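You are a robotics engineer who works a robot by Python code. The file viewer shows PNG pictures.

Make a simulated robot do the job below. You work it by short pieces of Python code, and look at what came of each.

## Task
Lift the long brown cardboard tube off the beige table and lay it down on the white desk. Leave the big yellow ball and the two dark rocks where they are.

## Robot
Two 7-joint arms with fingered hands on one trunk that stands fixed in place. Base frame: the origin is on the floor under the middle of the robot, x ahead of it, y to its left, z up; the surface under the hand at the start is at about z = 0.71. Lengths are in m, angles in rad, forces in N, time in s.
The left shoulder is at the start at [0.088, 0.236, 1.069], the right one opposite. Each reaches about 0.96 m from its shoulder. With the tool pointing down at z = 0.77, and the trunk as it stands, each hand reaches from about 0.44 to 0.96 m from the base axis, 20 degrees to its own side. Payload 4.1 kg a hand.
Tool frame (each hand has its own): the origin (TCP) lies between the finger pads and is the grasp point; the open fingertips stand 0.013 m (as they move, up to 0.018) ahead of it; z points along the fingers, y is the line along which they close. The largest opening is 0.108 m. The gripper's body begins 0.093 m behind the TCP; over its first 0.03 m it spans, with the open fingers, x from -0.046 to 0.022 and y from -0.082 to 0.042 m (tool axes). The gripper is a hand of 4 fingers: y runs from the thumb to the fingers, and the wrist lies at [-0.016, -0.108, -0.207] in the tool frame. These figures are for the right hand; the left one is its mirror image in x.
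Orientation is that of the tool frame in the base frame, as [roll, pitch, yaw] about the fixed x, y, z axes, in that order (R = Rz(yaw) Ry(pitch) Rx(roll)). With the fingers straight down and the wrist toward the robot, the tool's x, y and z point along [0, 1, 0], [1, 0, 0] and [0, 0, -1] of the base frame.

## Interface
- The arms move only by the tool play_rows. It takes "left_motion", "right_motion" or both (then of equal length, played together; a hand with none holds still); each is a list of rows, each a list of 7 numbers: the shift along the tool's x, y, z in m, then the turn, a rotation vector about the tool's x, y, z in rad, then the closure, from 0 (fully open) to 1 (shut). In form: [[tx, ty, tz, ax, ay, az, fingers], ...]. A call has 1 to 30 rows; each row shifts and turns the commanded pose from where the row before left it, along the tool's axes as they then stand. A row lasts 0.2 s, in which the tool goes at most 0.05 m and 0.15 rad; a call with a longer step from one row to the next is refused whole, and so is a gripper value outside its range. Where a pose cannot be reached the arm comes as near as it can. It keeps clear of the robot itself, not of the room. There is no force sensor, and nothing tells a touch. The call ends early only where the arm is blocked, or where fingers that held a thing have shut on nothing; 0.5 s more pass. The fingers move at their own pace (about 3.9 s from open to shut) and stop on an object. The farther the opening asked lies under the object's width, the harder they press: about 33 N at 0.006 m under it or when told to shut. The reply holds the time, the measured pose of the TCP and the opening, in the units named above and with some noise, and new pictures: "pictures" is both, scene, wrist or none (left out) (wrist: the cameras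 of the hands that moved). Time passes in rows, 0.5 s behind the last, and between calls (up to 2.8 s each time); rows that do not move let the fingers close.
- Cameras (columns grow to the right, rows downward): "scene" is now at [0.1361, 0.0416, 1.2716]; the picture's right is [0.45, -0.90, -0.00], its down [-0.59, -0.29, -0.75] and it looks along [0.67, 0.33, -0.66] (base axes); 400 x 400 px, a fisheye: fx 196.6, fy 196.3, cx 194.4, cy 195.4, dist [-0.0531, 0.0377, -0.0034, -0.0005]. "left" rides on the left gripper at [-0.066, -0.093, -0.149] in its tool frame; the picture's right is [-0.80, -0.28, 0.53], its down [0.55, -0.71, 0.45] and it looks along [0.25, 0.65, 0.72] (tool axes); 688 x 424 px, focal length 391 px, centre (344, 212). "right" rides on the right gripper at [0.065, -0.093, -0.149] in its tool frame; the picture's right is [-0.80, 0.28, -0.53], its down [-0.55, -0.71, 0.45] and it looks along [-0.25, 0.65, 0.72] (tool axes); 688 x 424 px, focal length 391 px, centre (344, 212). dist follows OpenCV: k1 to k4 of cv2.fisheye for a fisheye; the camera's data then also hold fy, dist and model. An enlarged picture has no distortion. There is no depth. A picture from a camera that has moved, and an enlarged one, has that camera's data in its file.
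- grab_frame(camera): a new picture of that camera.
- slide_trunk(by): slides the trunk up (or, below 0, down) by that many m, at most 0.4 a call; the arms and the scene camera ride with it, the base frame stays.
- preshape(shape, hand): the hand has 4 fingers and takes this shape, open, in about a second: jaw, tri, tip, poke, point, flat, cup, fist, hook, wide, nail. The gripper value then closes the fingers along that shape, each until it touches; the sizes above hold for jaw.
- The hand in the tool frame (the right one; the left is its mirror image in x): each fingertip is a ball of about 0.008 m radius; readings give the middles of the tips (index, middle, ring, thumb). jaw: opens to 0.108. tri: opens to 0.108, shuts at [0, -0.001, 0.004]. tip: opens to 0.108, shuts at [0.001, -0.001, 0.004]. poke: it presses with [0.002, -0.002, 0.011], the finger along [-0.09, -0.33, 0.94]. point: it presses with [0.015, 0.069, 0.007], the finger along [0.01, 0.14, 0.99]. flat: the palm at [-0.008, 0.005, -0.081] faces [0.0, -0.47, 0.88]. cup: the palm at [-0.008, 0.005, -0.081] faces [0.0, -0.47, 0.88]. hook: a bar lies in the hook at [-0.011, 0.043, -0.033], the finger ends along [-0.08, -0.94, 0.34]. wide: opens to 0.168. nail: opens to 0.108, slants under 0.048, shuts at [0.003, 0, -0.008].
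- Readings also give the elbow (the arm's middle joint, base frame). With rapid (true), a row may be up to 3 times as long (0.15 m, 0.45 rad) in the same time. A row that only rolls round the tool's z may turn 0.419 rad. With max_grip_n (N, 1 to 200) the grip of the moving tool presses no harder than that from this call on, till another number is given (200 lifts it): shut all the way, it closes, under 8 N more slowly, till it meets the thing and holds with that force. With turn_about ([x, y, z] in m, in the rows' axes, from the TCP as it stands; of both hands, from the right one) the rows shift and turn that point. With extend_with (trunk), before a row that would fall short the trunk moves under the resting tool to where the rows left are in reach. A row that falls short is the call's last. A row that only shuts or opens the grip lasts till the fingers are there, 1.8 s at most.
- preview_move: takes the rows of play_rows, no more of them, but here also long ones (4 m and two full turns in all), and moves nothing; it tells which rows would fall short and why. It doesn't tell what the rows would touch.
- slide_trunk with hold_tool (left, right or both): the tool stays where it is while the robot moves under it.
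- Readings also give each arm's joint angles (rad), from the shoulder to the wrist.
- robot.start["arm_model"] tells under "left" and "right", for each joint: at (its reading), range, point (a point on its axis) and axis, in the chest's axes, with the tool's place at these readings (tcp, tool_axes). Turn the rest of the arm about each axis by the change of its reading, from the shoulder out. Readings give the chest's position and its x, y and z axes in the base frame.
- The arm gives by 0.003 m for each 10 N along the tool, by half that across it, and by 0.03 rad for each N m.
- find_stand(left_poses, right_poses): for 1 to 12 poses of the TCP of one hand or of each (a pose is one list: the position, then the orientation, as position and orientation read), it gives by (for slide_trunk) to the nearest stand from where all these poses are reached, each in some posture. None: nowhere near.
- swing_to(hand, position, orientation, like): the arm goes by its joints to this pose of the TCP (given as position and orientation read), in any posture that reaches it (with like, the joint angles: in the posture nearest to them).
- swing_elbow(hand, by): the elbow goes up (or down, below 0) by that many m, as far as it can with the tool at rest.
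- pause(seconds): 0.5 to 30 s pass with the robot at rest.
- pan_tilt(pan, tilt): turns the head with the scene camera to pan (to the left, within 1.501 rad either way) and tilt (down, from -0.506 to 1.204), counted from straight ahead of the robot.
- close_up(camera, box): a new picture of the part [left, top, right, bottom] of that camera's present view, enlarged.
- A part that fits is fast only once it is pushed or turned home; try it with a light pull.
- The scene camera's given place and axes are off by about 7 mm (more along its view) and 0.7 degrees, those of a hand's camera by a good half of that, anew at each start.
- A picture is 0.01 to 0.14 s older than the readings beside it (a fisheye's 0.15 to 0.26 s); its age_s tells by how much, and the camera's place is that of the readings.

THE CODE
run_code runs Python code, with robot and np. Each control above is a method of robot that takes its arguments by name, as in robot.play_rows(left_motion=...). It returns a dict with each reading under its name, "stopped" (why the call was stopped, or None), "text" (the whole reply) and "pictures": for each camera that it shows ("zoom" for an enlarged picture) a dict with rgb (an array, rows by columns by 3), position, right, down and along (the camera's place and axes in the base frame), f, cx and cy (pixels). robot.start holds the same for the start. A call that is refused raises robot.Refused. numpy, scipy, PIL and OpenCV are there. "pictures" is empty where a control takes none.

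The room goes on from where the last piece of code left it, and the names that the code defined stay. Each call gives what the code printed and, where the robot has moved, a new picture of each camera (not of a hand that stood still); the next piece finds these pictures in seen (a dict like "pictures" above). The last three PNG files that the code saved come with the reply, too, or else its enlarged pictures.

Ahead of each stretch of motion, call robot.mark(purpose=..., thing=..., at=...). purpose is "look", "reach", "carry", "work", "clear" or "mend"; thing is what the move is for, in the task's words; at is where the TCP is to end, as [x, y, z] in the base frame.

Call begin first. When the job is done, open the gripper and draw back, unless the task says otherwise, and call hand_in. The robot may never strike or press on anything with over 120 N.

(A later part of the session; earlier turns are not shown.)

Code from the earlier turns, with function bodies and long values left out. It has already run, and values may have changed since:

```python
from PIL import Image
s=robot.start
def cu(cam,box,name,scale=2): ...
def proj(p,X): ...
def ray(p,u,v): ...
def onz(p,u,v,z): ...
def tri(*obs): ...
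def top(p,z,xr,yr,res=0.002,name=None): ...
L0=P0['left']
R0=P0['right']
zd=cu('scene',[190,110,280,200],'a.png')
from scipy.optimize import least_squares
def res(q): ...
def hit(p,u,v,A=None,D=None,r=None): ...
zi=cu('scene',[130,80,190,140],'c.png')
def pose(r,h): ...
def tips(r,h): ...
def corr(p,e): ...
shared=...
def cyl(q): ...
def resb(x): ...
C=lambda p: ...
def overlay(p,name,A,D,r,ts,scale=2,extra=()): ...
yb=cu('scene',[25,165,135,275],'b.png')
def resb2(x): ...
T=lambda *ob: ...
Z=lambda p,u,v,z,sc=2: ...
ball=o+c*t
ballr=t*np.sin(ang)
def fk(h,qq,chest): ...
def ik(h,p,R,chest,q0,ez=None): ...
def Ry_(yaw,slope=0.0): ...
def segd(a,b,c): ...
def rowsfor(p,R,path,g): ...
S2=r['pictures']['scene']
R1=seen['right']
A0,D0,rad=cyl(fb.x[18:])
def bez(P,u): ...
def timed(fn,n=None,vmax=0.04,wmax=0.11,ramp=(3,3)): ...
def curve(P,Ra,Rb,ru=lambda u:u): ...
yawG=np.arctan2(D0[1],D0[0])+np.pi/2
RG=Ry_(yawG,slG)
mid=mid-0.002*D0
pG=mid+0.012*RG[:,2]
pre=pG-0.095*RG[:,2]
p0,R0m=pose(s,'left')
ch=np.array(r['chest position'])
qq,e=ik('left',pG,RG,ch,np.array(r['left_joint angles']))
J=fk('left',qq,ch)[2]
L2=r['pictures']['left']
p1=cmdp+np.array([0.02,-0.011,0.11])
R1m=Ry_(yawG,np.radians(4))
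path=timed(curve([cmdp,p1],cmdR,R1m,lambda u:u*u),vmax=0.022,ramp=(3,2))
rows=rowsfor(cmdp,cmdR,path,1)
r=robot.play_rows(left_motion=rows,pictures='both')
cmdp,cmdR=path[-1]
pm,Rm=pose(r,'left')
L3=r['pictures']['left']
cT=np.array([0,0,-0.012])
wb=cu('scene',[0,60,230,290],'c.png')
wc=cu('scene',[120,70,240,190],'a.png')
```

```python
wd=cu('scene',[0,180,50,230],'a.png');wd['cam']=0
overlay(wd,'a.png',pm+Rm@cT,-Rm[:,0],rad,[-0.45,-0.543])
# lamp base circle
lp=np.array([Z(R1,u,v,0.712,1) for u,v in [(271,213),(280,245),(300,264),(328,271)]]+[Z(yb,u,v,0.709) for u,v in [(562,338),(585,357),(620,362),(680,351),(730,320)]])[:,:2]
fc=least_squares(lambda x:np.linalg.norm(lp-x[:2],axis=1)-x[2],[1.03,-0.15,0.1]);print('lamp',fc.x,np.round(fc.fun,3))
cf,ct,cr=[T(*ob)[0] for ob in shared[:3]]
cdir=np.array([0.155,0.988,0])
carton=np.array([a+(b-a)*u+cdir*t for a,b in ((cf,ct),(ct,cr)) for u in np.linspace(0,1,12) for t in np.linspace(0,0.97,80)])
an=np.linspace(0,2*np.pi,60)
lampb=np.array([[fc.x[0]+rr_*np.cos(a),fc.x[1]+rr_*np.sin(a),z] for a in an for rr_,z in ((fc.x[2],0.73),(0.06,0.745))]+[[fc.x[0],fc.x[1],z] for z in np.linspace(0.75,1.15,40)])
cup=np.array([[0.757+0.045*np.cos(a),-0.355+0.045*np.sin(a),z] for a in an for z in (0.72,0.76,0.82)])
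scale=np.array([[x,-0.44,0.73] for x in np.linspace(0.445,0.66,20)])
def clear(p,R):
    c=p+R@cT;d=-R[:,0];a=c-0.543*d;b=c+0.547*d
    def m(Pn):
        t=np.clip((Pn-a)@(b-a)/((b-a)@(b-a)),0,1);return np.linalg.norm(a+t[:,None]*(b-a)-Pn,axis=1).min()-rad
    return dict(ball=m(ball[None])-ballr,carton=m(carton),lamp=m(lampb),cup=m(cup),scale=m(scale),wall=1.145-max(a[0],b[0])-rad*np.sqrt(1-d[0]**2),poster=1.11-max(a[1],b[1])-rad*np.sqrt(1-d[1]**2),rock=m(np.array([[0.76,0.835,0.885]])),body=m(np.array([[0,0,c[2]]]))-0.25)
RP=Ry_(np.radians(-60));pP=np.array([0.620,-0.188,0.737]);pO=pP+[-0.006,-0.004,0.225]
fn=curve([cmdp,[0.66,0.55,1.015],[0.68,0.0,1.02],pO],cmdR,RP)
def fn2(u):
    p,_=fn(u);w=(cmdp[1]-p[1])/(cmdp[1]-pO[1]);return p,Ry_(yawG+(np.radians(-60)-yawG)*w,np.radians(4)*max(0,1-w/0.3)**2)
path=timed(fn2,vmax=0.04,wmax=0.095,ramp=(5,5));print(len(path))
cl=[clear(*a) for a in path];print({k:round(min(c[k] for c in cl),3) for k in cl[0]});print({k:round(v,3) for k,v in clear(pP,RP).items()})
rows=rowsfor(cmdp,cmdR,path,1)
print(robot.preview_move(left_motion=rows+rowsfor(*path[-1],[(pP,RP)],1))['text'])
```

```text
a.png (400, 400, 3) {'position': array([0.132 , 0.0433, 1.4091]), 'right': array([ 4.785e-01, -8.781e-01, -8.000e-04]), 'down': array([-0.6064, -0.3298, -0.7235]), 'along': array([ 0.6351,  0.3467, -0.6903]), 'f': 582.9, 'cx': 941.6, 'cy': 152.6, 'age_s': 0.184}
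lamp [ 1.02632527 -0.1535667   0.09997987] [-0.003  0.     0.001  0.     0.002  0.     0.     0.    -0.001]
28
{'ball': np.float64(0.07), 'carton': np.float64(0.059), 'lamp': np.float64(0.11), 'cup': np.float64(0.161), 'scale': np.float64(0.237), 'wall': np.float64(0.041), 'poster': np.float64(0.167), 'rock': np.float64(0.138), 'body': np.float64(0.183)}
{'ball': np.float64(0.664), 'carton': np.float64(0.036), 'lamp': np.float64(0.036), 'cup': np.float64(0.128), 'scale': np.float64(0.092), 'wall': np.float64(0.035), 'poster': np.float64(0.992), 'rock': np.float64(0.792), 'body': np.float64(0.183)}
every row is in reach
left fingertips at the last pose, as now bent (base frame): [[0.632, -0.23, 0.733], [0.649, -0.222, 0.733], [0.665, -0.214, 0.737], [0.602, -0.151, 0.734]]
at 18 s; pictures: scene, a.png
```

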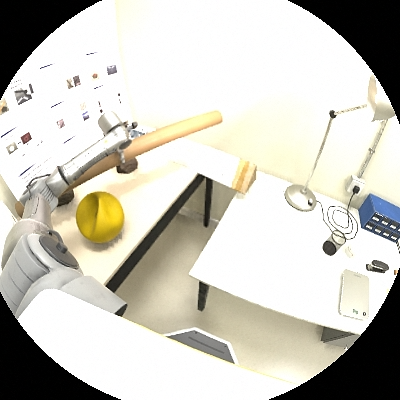

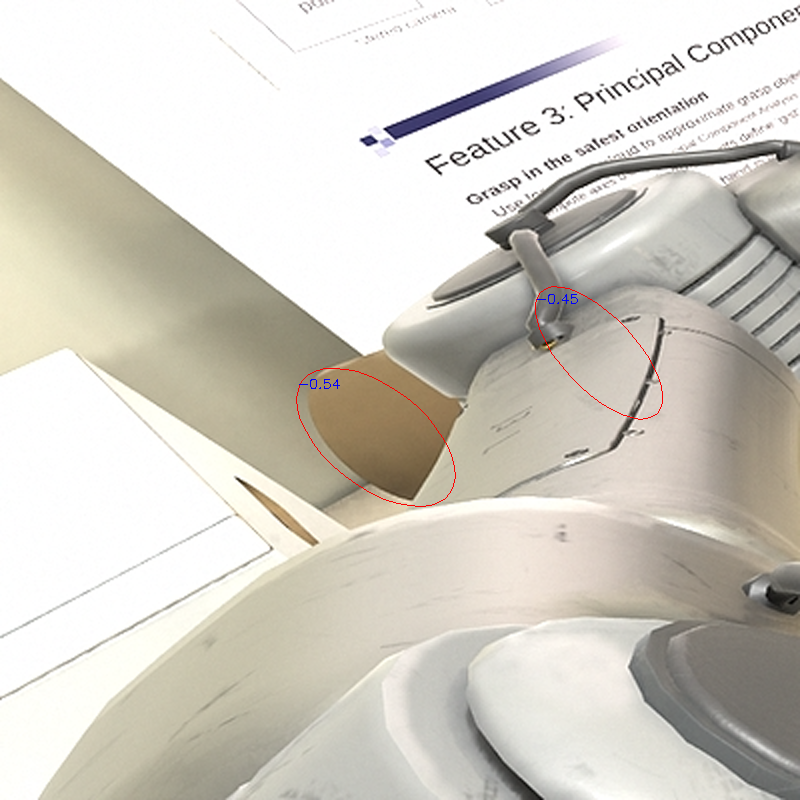

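```python
robot.mark(purpose='carry',thing='long brown cardboard tube',at=[float(a) for a in pP])
r=robot.play_rows(left_motion=rows,pictures='both');print(r['text'])
cmdp,cmdR=path[-1];print(cmdp)
pm,Rm=pose(r,'left')
L4=r['pictures']['left'];L4['cam']=1
overlay(L4,'b.png',pm+Rm@cT,-Rm[:,0],rad,np.arange(0,0.2,0.05))
wb=cu('scene',[220,110,340,230],'c.png');wb['cam']=0
overlay(wb,'c.png',pm+Rm@cT,-Rm[:,0],rad,[-0.2,-0.4,-0.543])
wc=cu('scene',[280,220,400,380],'a.png');wc['cam']=0
overlay(wc,'a.png',pm+Rm@cT,-Rm[:,0],rad,[0.2,0.3,0.4,0.547])
```

```text
t: 24.4
left_position: [0.6118, -0.1936, 0.9632]
left_orientation: [-3.141, -0.004, 0.522]
left_finger_gap: 0.0613
left_shape: jaw
left_fingertips: [[-0.0092, 0.0433, 0.0045], [0.0089, 0.0438, 0.0036], [0.0272, 0.0447, -0.0002], [0.004, -0.0422, 0.0025]]
left_joint angles: [1.18, 0.211, -0.986, 1.63, 0.901, -1.274, 0.429]
left_elbow: [0.4456, 0.2141, 1.0697]
right_position: [0.4998, -0.5521, 1.1632]
right_orientation: [3.138, -0.002, 0.965]
right_finger_gap: 0.1079
right_shape: jaw
right_fingertips: [[0.0081, 0.0612, 0.004], [-0.0103, 0.062, 0.0043], [-0.0277, 0.0622, -0.0002], [-0.0064, -0.0608, 0.0023]]
right_joint angles: [0.984, 2.046, -0.873, 2.22, 1.361, -1.203, 1.262]
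right_elbow: [0.0629, -0.5923, 1.3579]
left joints allow a turn about the tool's z of: [1.396, -2.094]
trunk travel left (down, up): [-0.706, 0.234]
chest position: [0.0044, -0.0034, 1.1981]
chest axes: [[1.0, 0.0, -0.004], [0.0, 1.0, 0.0024], [0.004, -0.0024, 1.0]]
head pan, tilt: [0.499, 0.759]
[ 0.614 -0.192  0.962]
c.png (400, 400, 3) {'position': array([0.1332, 0.0389, 1.4076]), 'right': array([ 0.4785, -0.8781, -0.004 ]), 'down': array([-0.607 , -0.3275, -0.7241]), 'along': array([ 0.6345,  0.3489, -0.6897]), 'f': 442.4, 'cx': -58.6, 'cy': 284.2, 'age_s': 0.184}
a.png (400, 400, 3) {'position': array([0.1332, 0.0389, 1.4076]), 'right': array([ 0.4785, -0.8781, -0.004 ]), 'down': array([-0.607 , -0.3275, -0.7241]), 'along': array([ 0.6345,  0.3489, -0.6897]), 'f': 199.2, 'cx': -27.3, 'cy': -27.3, 'age_s': 0.184}
at 24 s; pictures: scene, left, b.png, c.png, a.png
```

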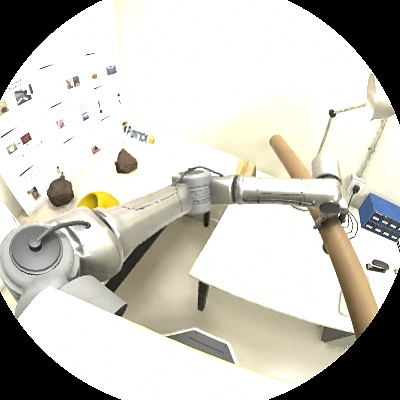

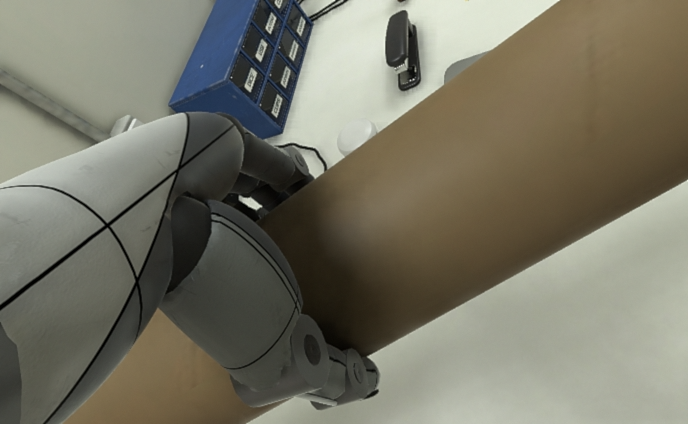

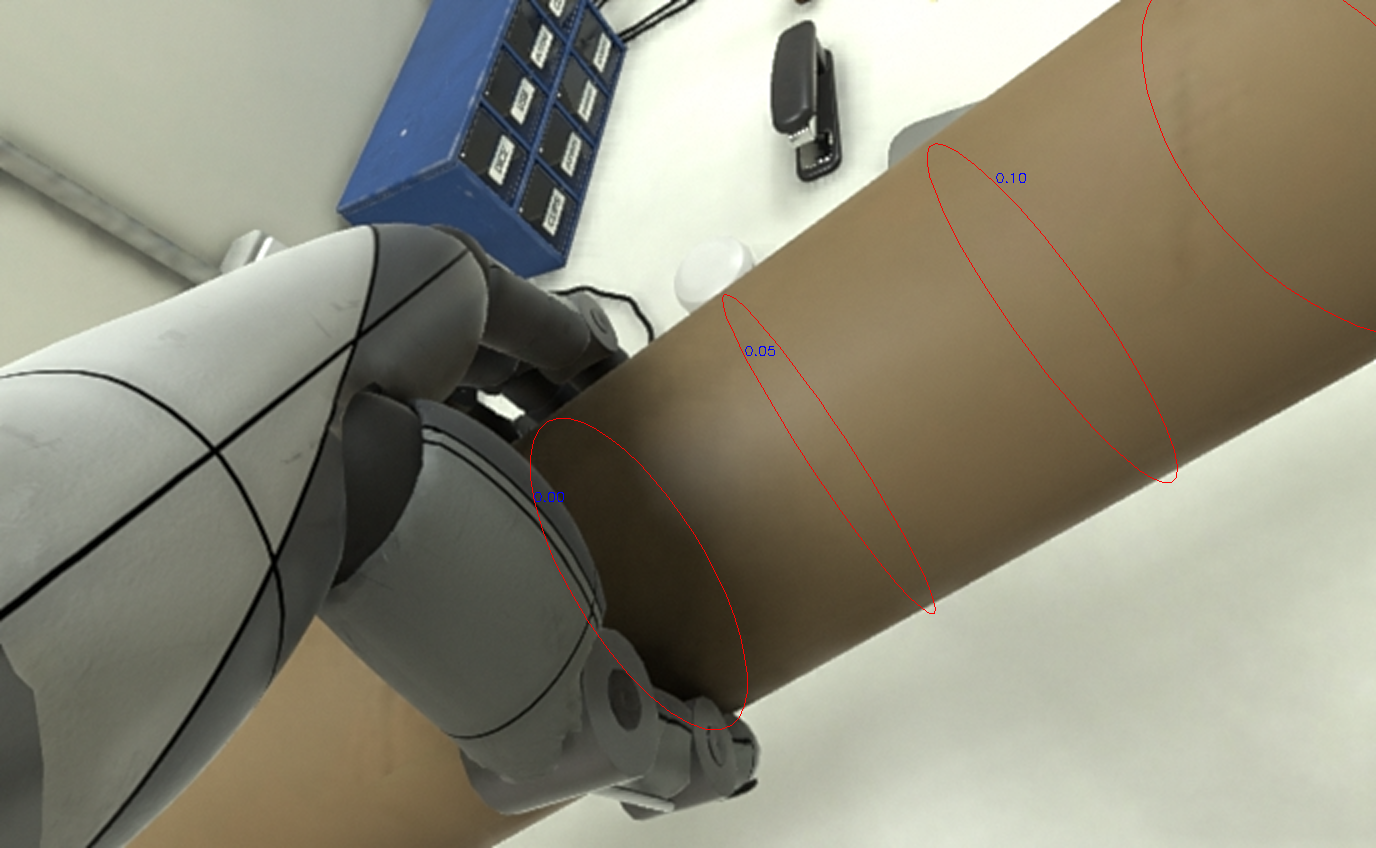

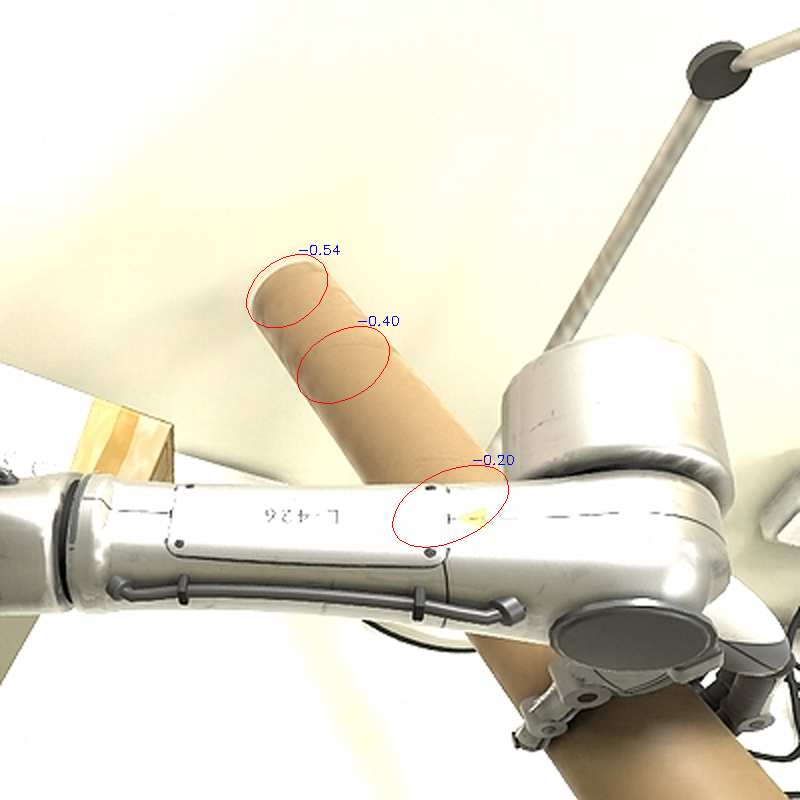

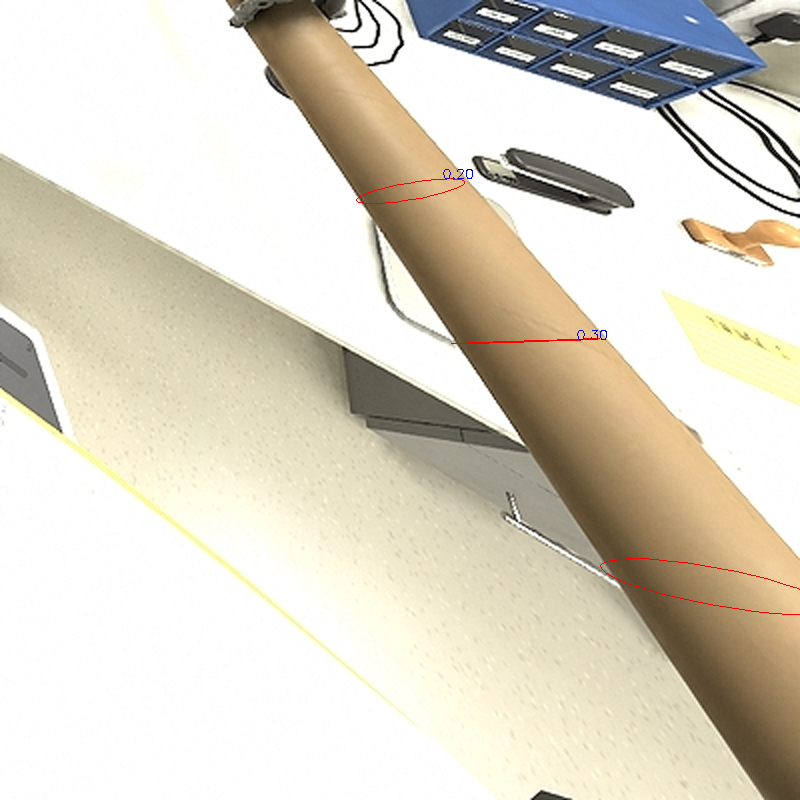

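```python
R2=robot.grab_frame(camera='right')['pictures']['right'];R2['cam']=2
Image.fromarray(R2['rgb']).resize((1376,848),Image.LANCZOS).save('a.png')
print('dot',T((zd,783,607),(L0,1137,26),(R0,614,293),(R1,547,375)))
print('note corner',T((wc,663,291),(R2,569,574)))
print('drawer corner',T((L4,565,266),(R2,338,220)))
print('N end',hit(C(wb),288/2,266/2,pm+Rm@cT,-Rm[:,0]))
```

```text
dot (array([ 1.04317946, -0.045781  ,  0.70719807]), [0.0002497769283467889, 0.0006593872611256222, 0.0009439175210710259, 0.00043100166289482316])
note corner (array([ 0.63395439, -0.75663634,  0.71524145]), [0.0003149099085473393, 0.0003149099085472762])
drawer corner (array([ 0.98503447, -0.58928865,  0.70869919]), [0.0003727720078820051, 0.000372772007881994])
N end (array([1.0583111 , 0.08232051, 1.01378546]), np.float64(-0.5248225834591232))
at 24 s; pictures: a.png
```

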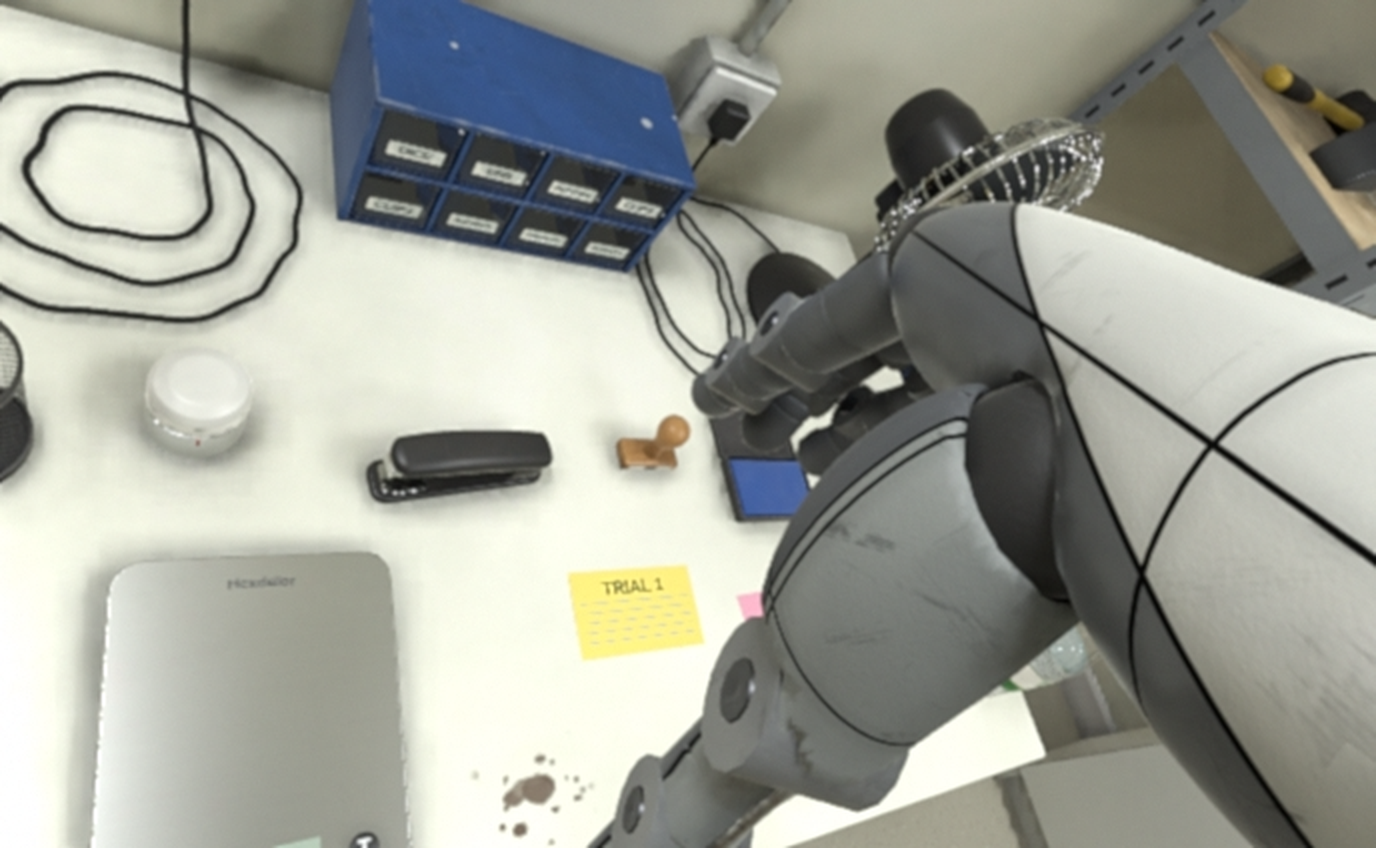

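```python
pP=np.array([0.627,-0.184,0.7365])
robot.mark(purpose='carry',thing='long brown cardboard tube',at=[float(a) for a in pP])
st=np.array([0.010,0.022,0.032,0.036,0.036,0.030,0.023,0.015,0.010,0.006,0.0035,0.002]);w=np.cumsum(st)/st.sum()
path=[(cmdp+(pP-cmdp)*np.array([min(1,a/0.9),min(1,a/0.9),a]),RP) for a in w]
r=robot.play_rows(left_motion=rowsfor(cmdp,cmdR,path,1),pictures='both');print(r['text'])
cmdp,cmdR=path[-1]
pm,Rm=pose(r,'left')
L5=r['pictures']['left'];L5['cam']=1
Image.fromarray(np.dstack([L4['rgb'][...,0],L5['rgb'][...,0],L5['rgb'][...,0]])).resize((1376,848)).save('b.png')
wb=cu('scene',[230,150,330,250],'c.png');wb['cam']=0
wc=cu('scene',[280,230,380,340],'a.png');wc['cam']=0
```

```text
t: 27.3
left_position: [0.6246, -0.1836, 0.7386]
left_orientation: [-3.141, -0.006, 0.522]
left_finger_gap: 0.0616
left_shape: jaw
left_fingertips: [[-0.0092, 0.0433, 0.0045], [0.0094, 0.0424, 0.0041], [0.0272, 0.0447, -0.0002], [0.004, -0.0422, 0.0025]]
left_joint angles: [0.932, 0.11, -1.173, 1.271, 0.735, -0.88, 0.255]
left_elbow: [0.3922, 0.2055, 0.9778]
right_position: [0.4993, -0.5522, 1.1633]
right_orientation: [3.138, -0.002, 0.965]
right_finger_gap: 0.1079
right_shape: jaw
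right_fingertips: [[0.0081, 0.0612, 0.004], [-0.0103, 0.062, 0.0043], [-0.0277, 0.0622, -0.0002], [-0.0064, -0.0608, 0.0023]]
right_joint angles: [0.983, 2.044, -0.876, 2.22, 1.358, -1.201, 1.264]
right_elbow: [0.0643, -0.5873, 1.3599]
left joints allow a turn about the tool's z of: [0.873, -1.222]
trunk travel left (down, up): [-0.706, 0.234]
chest position: [0.004, -0.0034, 1.1998]
chest axes: [[1.0, 0.0, -0.0031], [0.0, 1.0, 0.0024], [0.0031, -0.0024, 1.0]]
head pan, tilt: [0.499, 0.759]
c.png (400, 400, 3) {'position': array([0.1321, 0.0389, 1.4089]), 'right': array([ 0.4785, -0.8781, -0.0036]), 'down': array([-0.6064, -0.3275, -0.7246]), 'along': array([ 0.635 ,  0.3489, -0.6892]), 'f': 576.1, 'cx': -106.0, 'cy': 181.7, 'age_s': 0.183}
a.png (400, 400, 3) {'position': array([0.1321, 0.0389, 1.4089]), 'right': array([ 0.4785, -0.8781, -0.0036]), 'down': array([-0.6064, -0.3275, -0.7246]), 'along': array([ 0.635 ,  0.3489, -0.6892]), 'f': 205.0, 'cx': -39.8, 'cy': -39.8, 'age_s': 0.183}
at 27 s; pictures: scene, left, b.png, c.png, a.png
```

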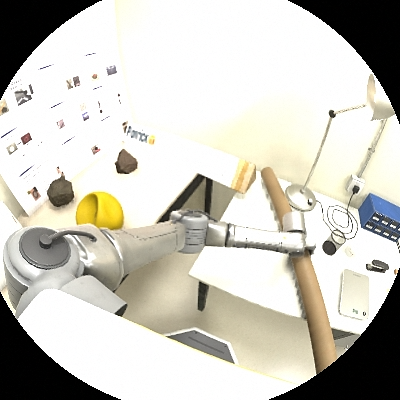

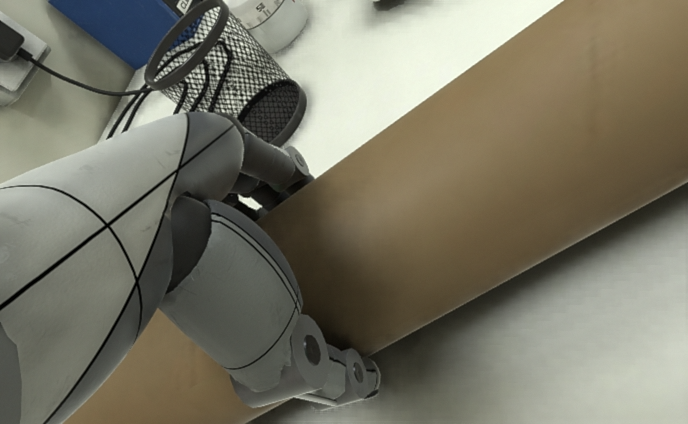

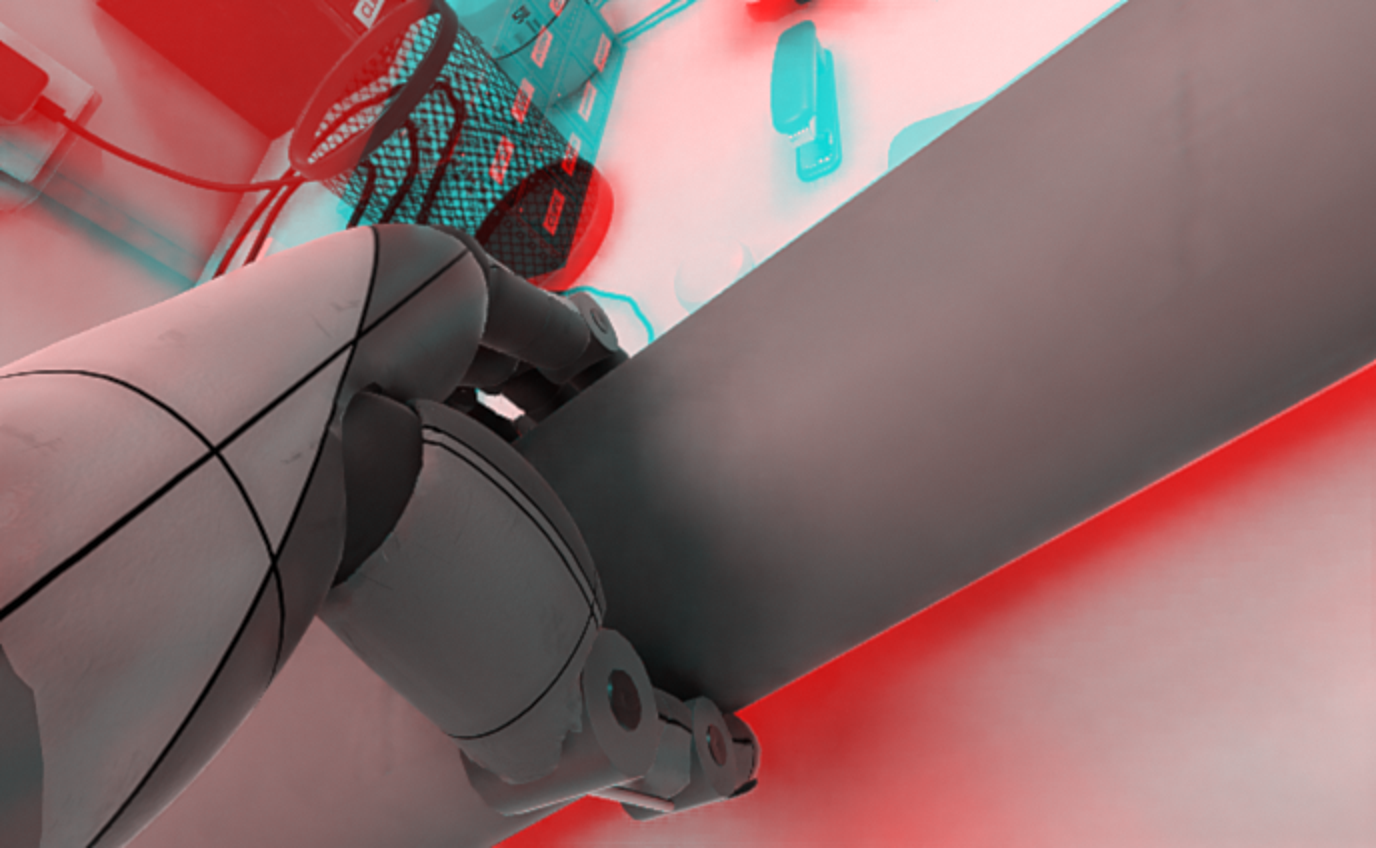

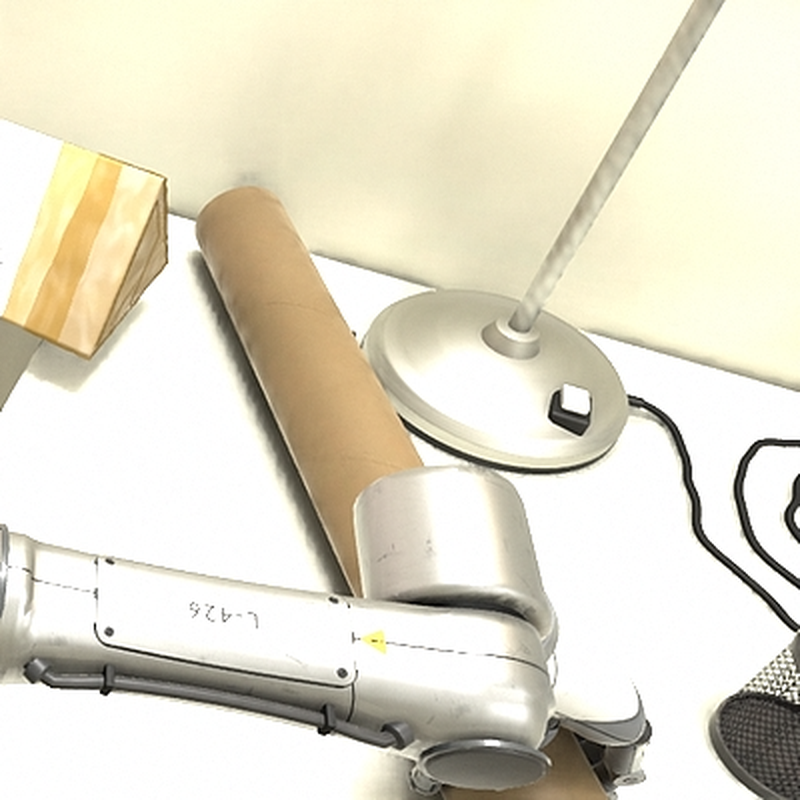

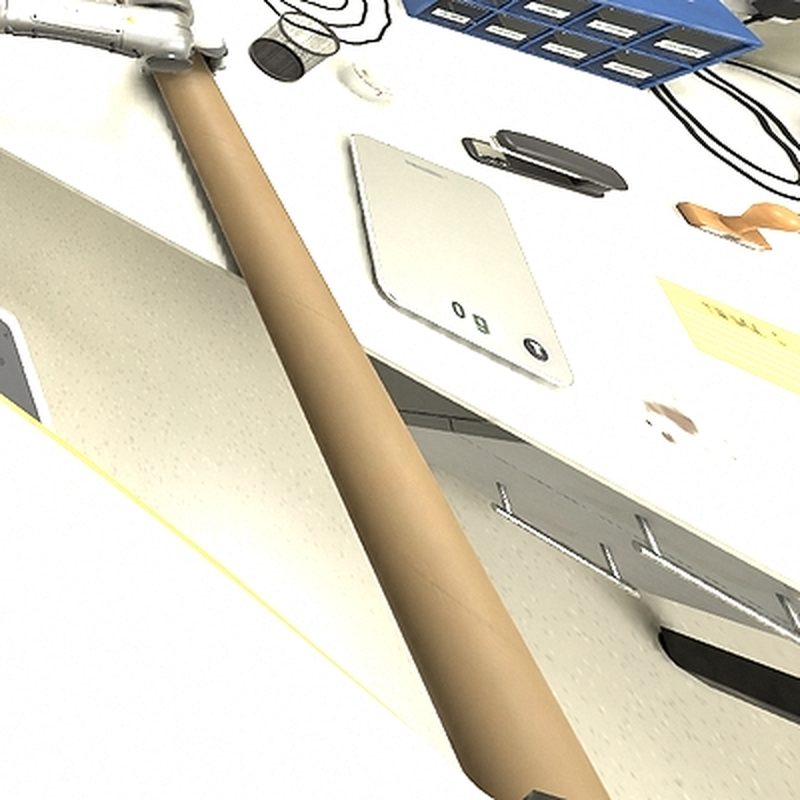

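```python
pUp=pP+np.array([-0.03,0.06,0.20])
robot.mark(purpose='clear',thing='long brown cardboard tube',at=[float(a) for a in pUp])
r=robot.play_rows(left_motion=[[0,0,0.0008,0,0,0,0.44]]+[[0,0,0,0,0,0,g] for g in (0.40,0.36,0.32,0.27,0)],pictures='both');print(r['text'])
cmdp=cmdp+[0,0,-0.0008]
L6=r['pictures']['left'];L6['cam']=1
Image.fromarray(np.dstack([L5['rgb'][...,0],L6['rgb'][...,0],L6['rgb'][...,0]])).resize((1376,848)).save('b.png')
wb2=cu('scene',[230,150,330,250],'c.png');wb2['cam']=0
```

```text
t: 29.3
left_position: [0.6256, -0.183, 0.7365]
left_orientation: [-3.141, -0.004, 0.522]
left_finger_gap: 0.1079
left_shape: jaw
left_fingertips: [[-0.0078, 0.0617, 0.0038], [0.0085, 0.0622, 0.0037], [0.0284, 0.0623, -0.0003], [0.0067, -0.0609, 0.0016]]
left_joint angles: [0.929, 0.108, -1.175, 1.267, 0.733, -0.874, 0.253]
left_elbow: [0.39, 0.2033, 0.9737]
right_position: [0.4996, -0.5521, 1.1633]
right_orientation: [3.138, -0.002, 0.965]
right_finger_gap: 0.1079
right_shape: jaw
right_fingertips: [[0.0081, 0.0612, 0.004], [-0.0103, 0.062, 0.0043], [-0.0277, 0.0622, -0.0002], [-0.0064, -0.0608, 0.0023]]
right_joint angles: [0.983, 2.044, -0.874, 2.22, 1.36, -1.201, 1.264]
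right_elbow: [0.0643, -0.5873, 1.3599]
left joints allow a turn about the tool's z of: [0.873, -1.222]
trunk travel left (down, up): [-0.706, 0.234]
chest position: [0.0043, -0.0035, 1.1998]
chest axes: [[1.0, 0.0, -0.0033], [0.0, 1.0, 0.0024], [0.0033, -0.0024, 1.0]]
head pan, tilt: [0.499, 0.759]
c.png (400, 400, 3) {'position': array([0.1324, 0.0389, 1.4088]), 'right': array([ 0.4785, -0.8781, -0.0037]), 'down': array([-0.6066, -0.3275, -0.7245]), 'along': array([ 0.6349,  0.3489, -0.6893]), 'f': 576.1, 'cx': -106.0, 'cy': 181.7, 'age_s': 0.182}
at 29 s; pictures: scene, left, b.png, c.png
```

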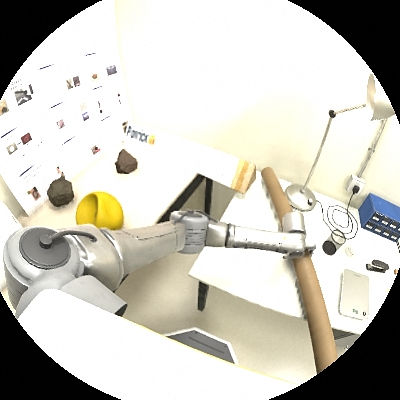

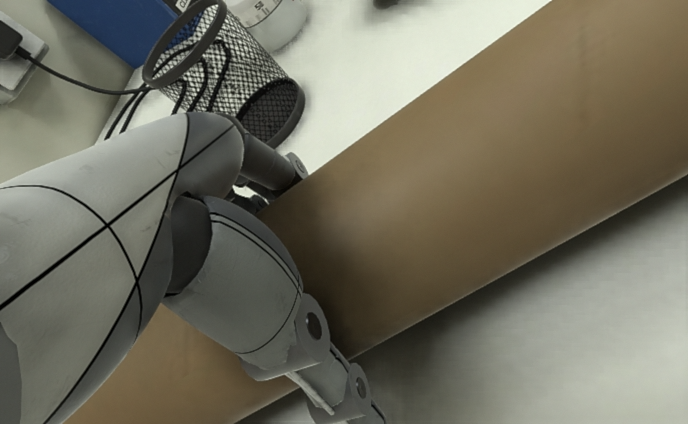

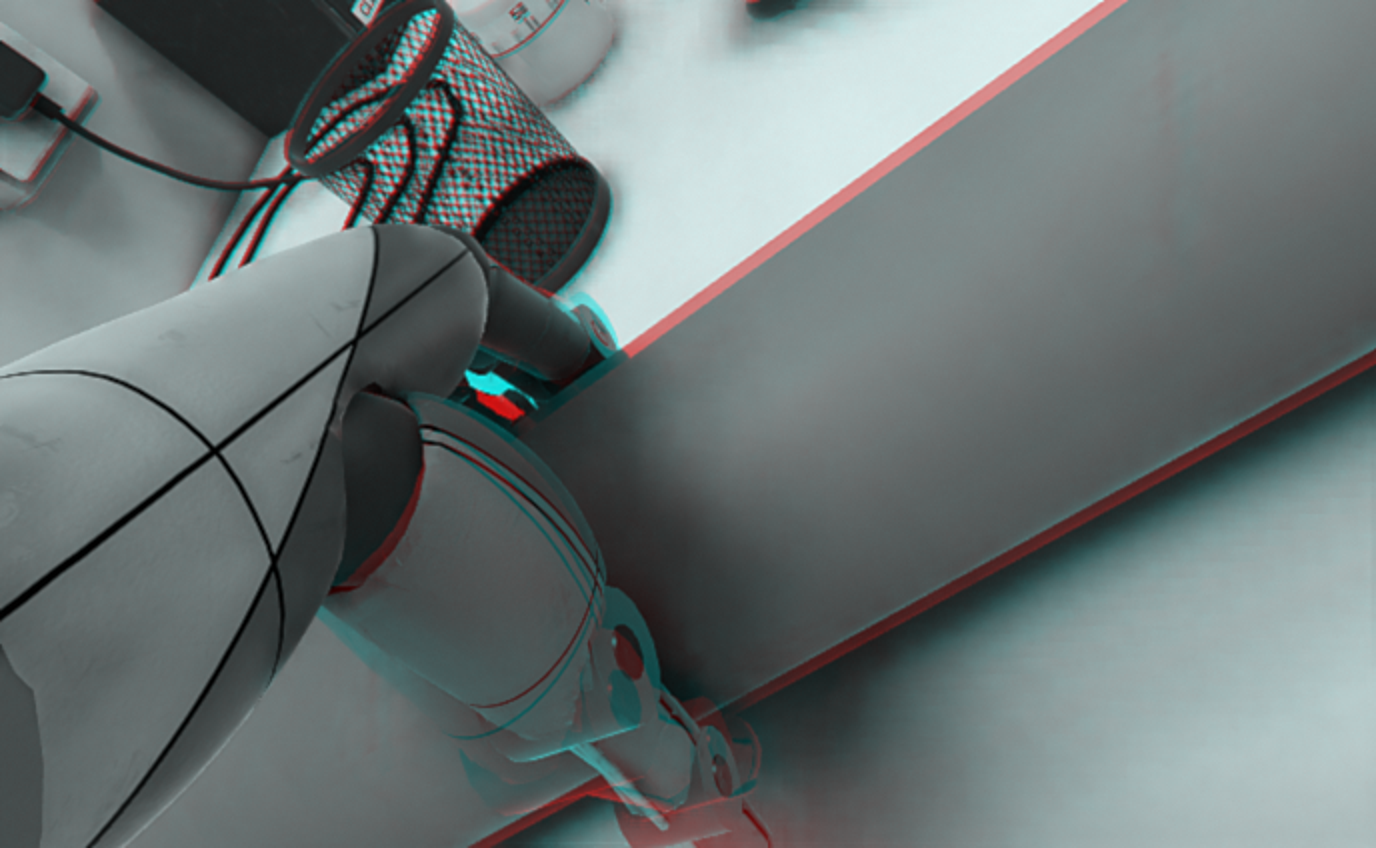

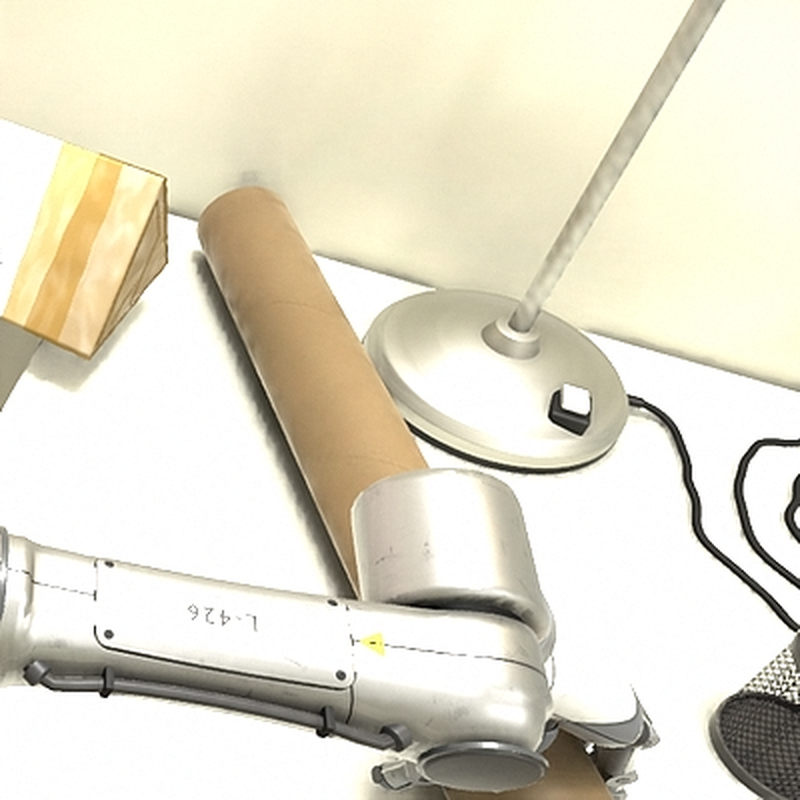

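```python
g=robot.grab_frame(camera='left');L7=g['pictures']['left'];L7['cam']=1;print(g.get('t'))
def edge(p):
    im=p['rgb'][...,2].astype(float);o=[]
    for u in (360,420,480,530):
        col=im[:200,u];gr=np.diff(col);gr[:5]=0;i=np.argmin(gr);w=np.clip(-gr[i-2:i+3],0,None);o.append(round(float((w*np.arange(i-2,i+3)).sum()/w.sum()),2))
    return o
print(edge(L5),edge(L6),edge(L7))
Image.fromarray(np.dstack([L6['rgb'][...,0],L7['rgb'][...,0],L7['rgb'][...,0]])).resize((1376,848)).save('b.png')
```

```text
None
[145.72, 102.45, 59.26, 23.46] [137.31, 94.0, 50.72, 14.69] [137.29, 94.0, 50.75, 14.74]
at 29 s; pictures: b.png
```

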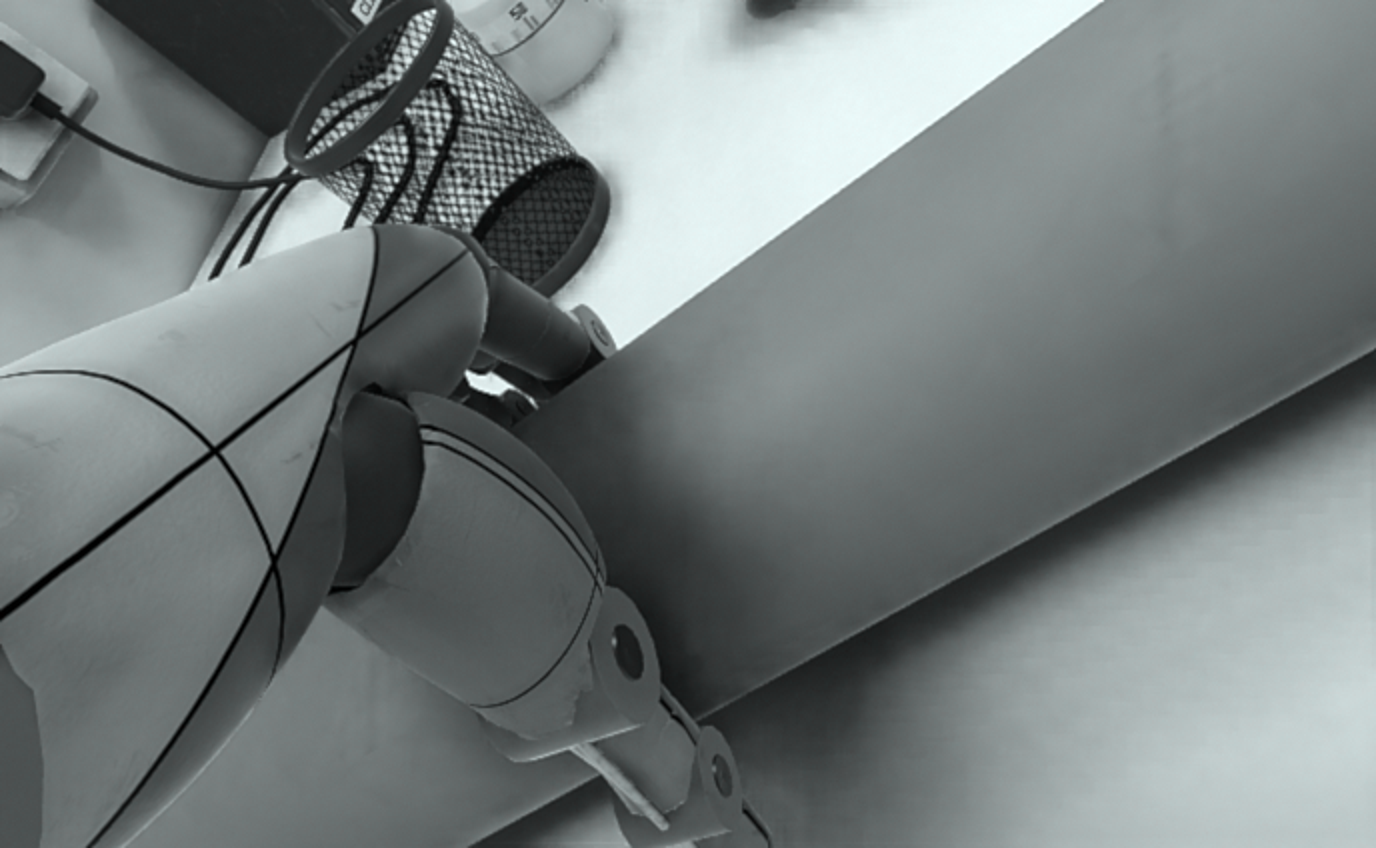

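```python
robot.mark(purpose='clear',thing='long brown cardboard tube',at=[float(a) for a in pUp])
y=RP[:,1]
offs=[(0.010,0.001,0),(0.028,0.002,0),(0.053,0.002,0),(0.083,0.002,0),(0.115,0.001,0.1),(0.145,0,0.32),(0.172,0,0.62),(0.191,0,0.87),(0.2008,0,1)]
path=[(cmdp+[0,0,z]+a*y+b*np.array([-0.03,0.06,0]),RP) for z,a,b in offs]
r=robot.play_rows(left_motion=rowsfor(cmdp,cmdR,path,0),pictures='both');print(r['text'])
wb3=cu('scene',[230,150,330,250],'c.png');wb3['cam']=0
S9=r['pictures']['scene']
Image.fromarray(np.dstack([S2['rgb'][...,2],S9['rgb'][...,2],S9['rgb'][...,2]])).resize((1200,1200),Image.LANCZOS).save('a.png')
L8=r['pictures']['left'];L8['cam']=1
overlay(L8,'b.png',pm+Rm@cT+0.003*y,-Rm[:,0],rad,np.arange(0,0.3,0.05))
```

```text
t: 31.7
left_position: [0.5952, -0.1255, 0.937]
left_orientation: [3.141, -0.004, 0.522]
left_finger_gap: 0.1079
left_shape: jaw
left_fingertips: [[-0.0078, 0.0617, 0.0038], [0.0085, 0.0622, 0.0037], [0.0284, 0.0623, -0.0003], [0.0067, -0.0609, 0.0016]]
left_joint angles: [1.061, 0.361, -0.991, 1.826, 0.88, -1.276, 0.433]
left_elbow: [0.4305, 0.2843, 1.0459]
right_position: [0.4997, -0.5524, 1.1632]
right_orientation: [3.138, -0.002, 0.965]
right_finger_gap: 0.1079
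right_shape: jaw
right_fingertips: [[0.0081, 0.0612, 0.004], [-0.0103, 0.062, 0.0043], [-0.0277, 0.0622, -0.0002], [-0.0064, -0.0608, 0.0023]]
right_joint angles: [0.983, 2.044, -0.876, 2.218, 1.36, -1.199, 1.262]
right_elbow: [0.0643, -0.5873, 1.3599]
left joints allow a turn about the tool's z of: [2.269, -2.443]
trunk travel left (down, up): [-0.706, 0.234]
chest position: [0.0044, -0.0032, 1.1995]
chest axes: [[1.0, 0.0, -0.0034], [0.0, 1.0, 0.0021], [0.0034, -0.0021, 1.0]]
head pan, tilt: [0.499, 0.759]
c.png (400, 400, 3) {'position': array([0.1325, 0.0393, 1.4086]), 'right': array([ 0.4785, -0.8781, -0.0035]), 'down': array([-0.6066, -0.3277, -0.7243]), 'along': array([ 0.6348,  0.3487, -0.6895]), 'f': 576.1, 'cx': -106.0, 'cy': 181.7, 'age_s': 0.178}
at 32 s; pictures: scene, left, c.png, a.png, b.png
```

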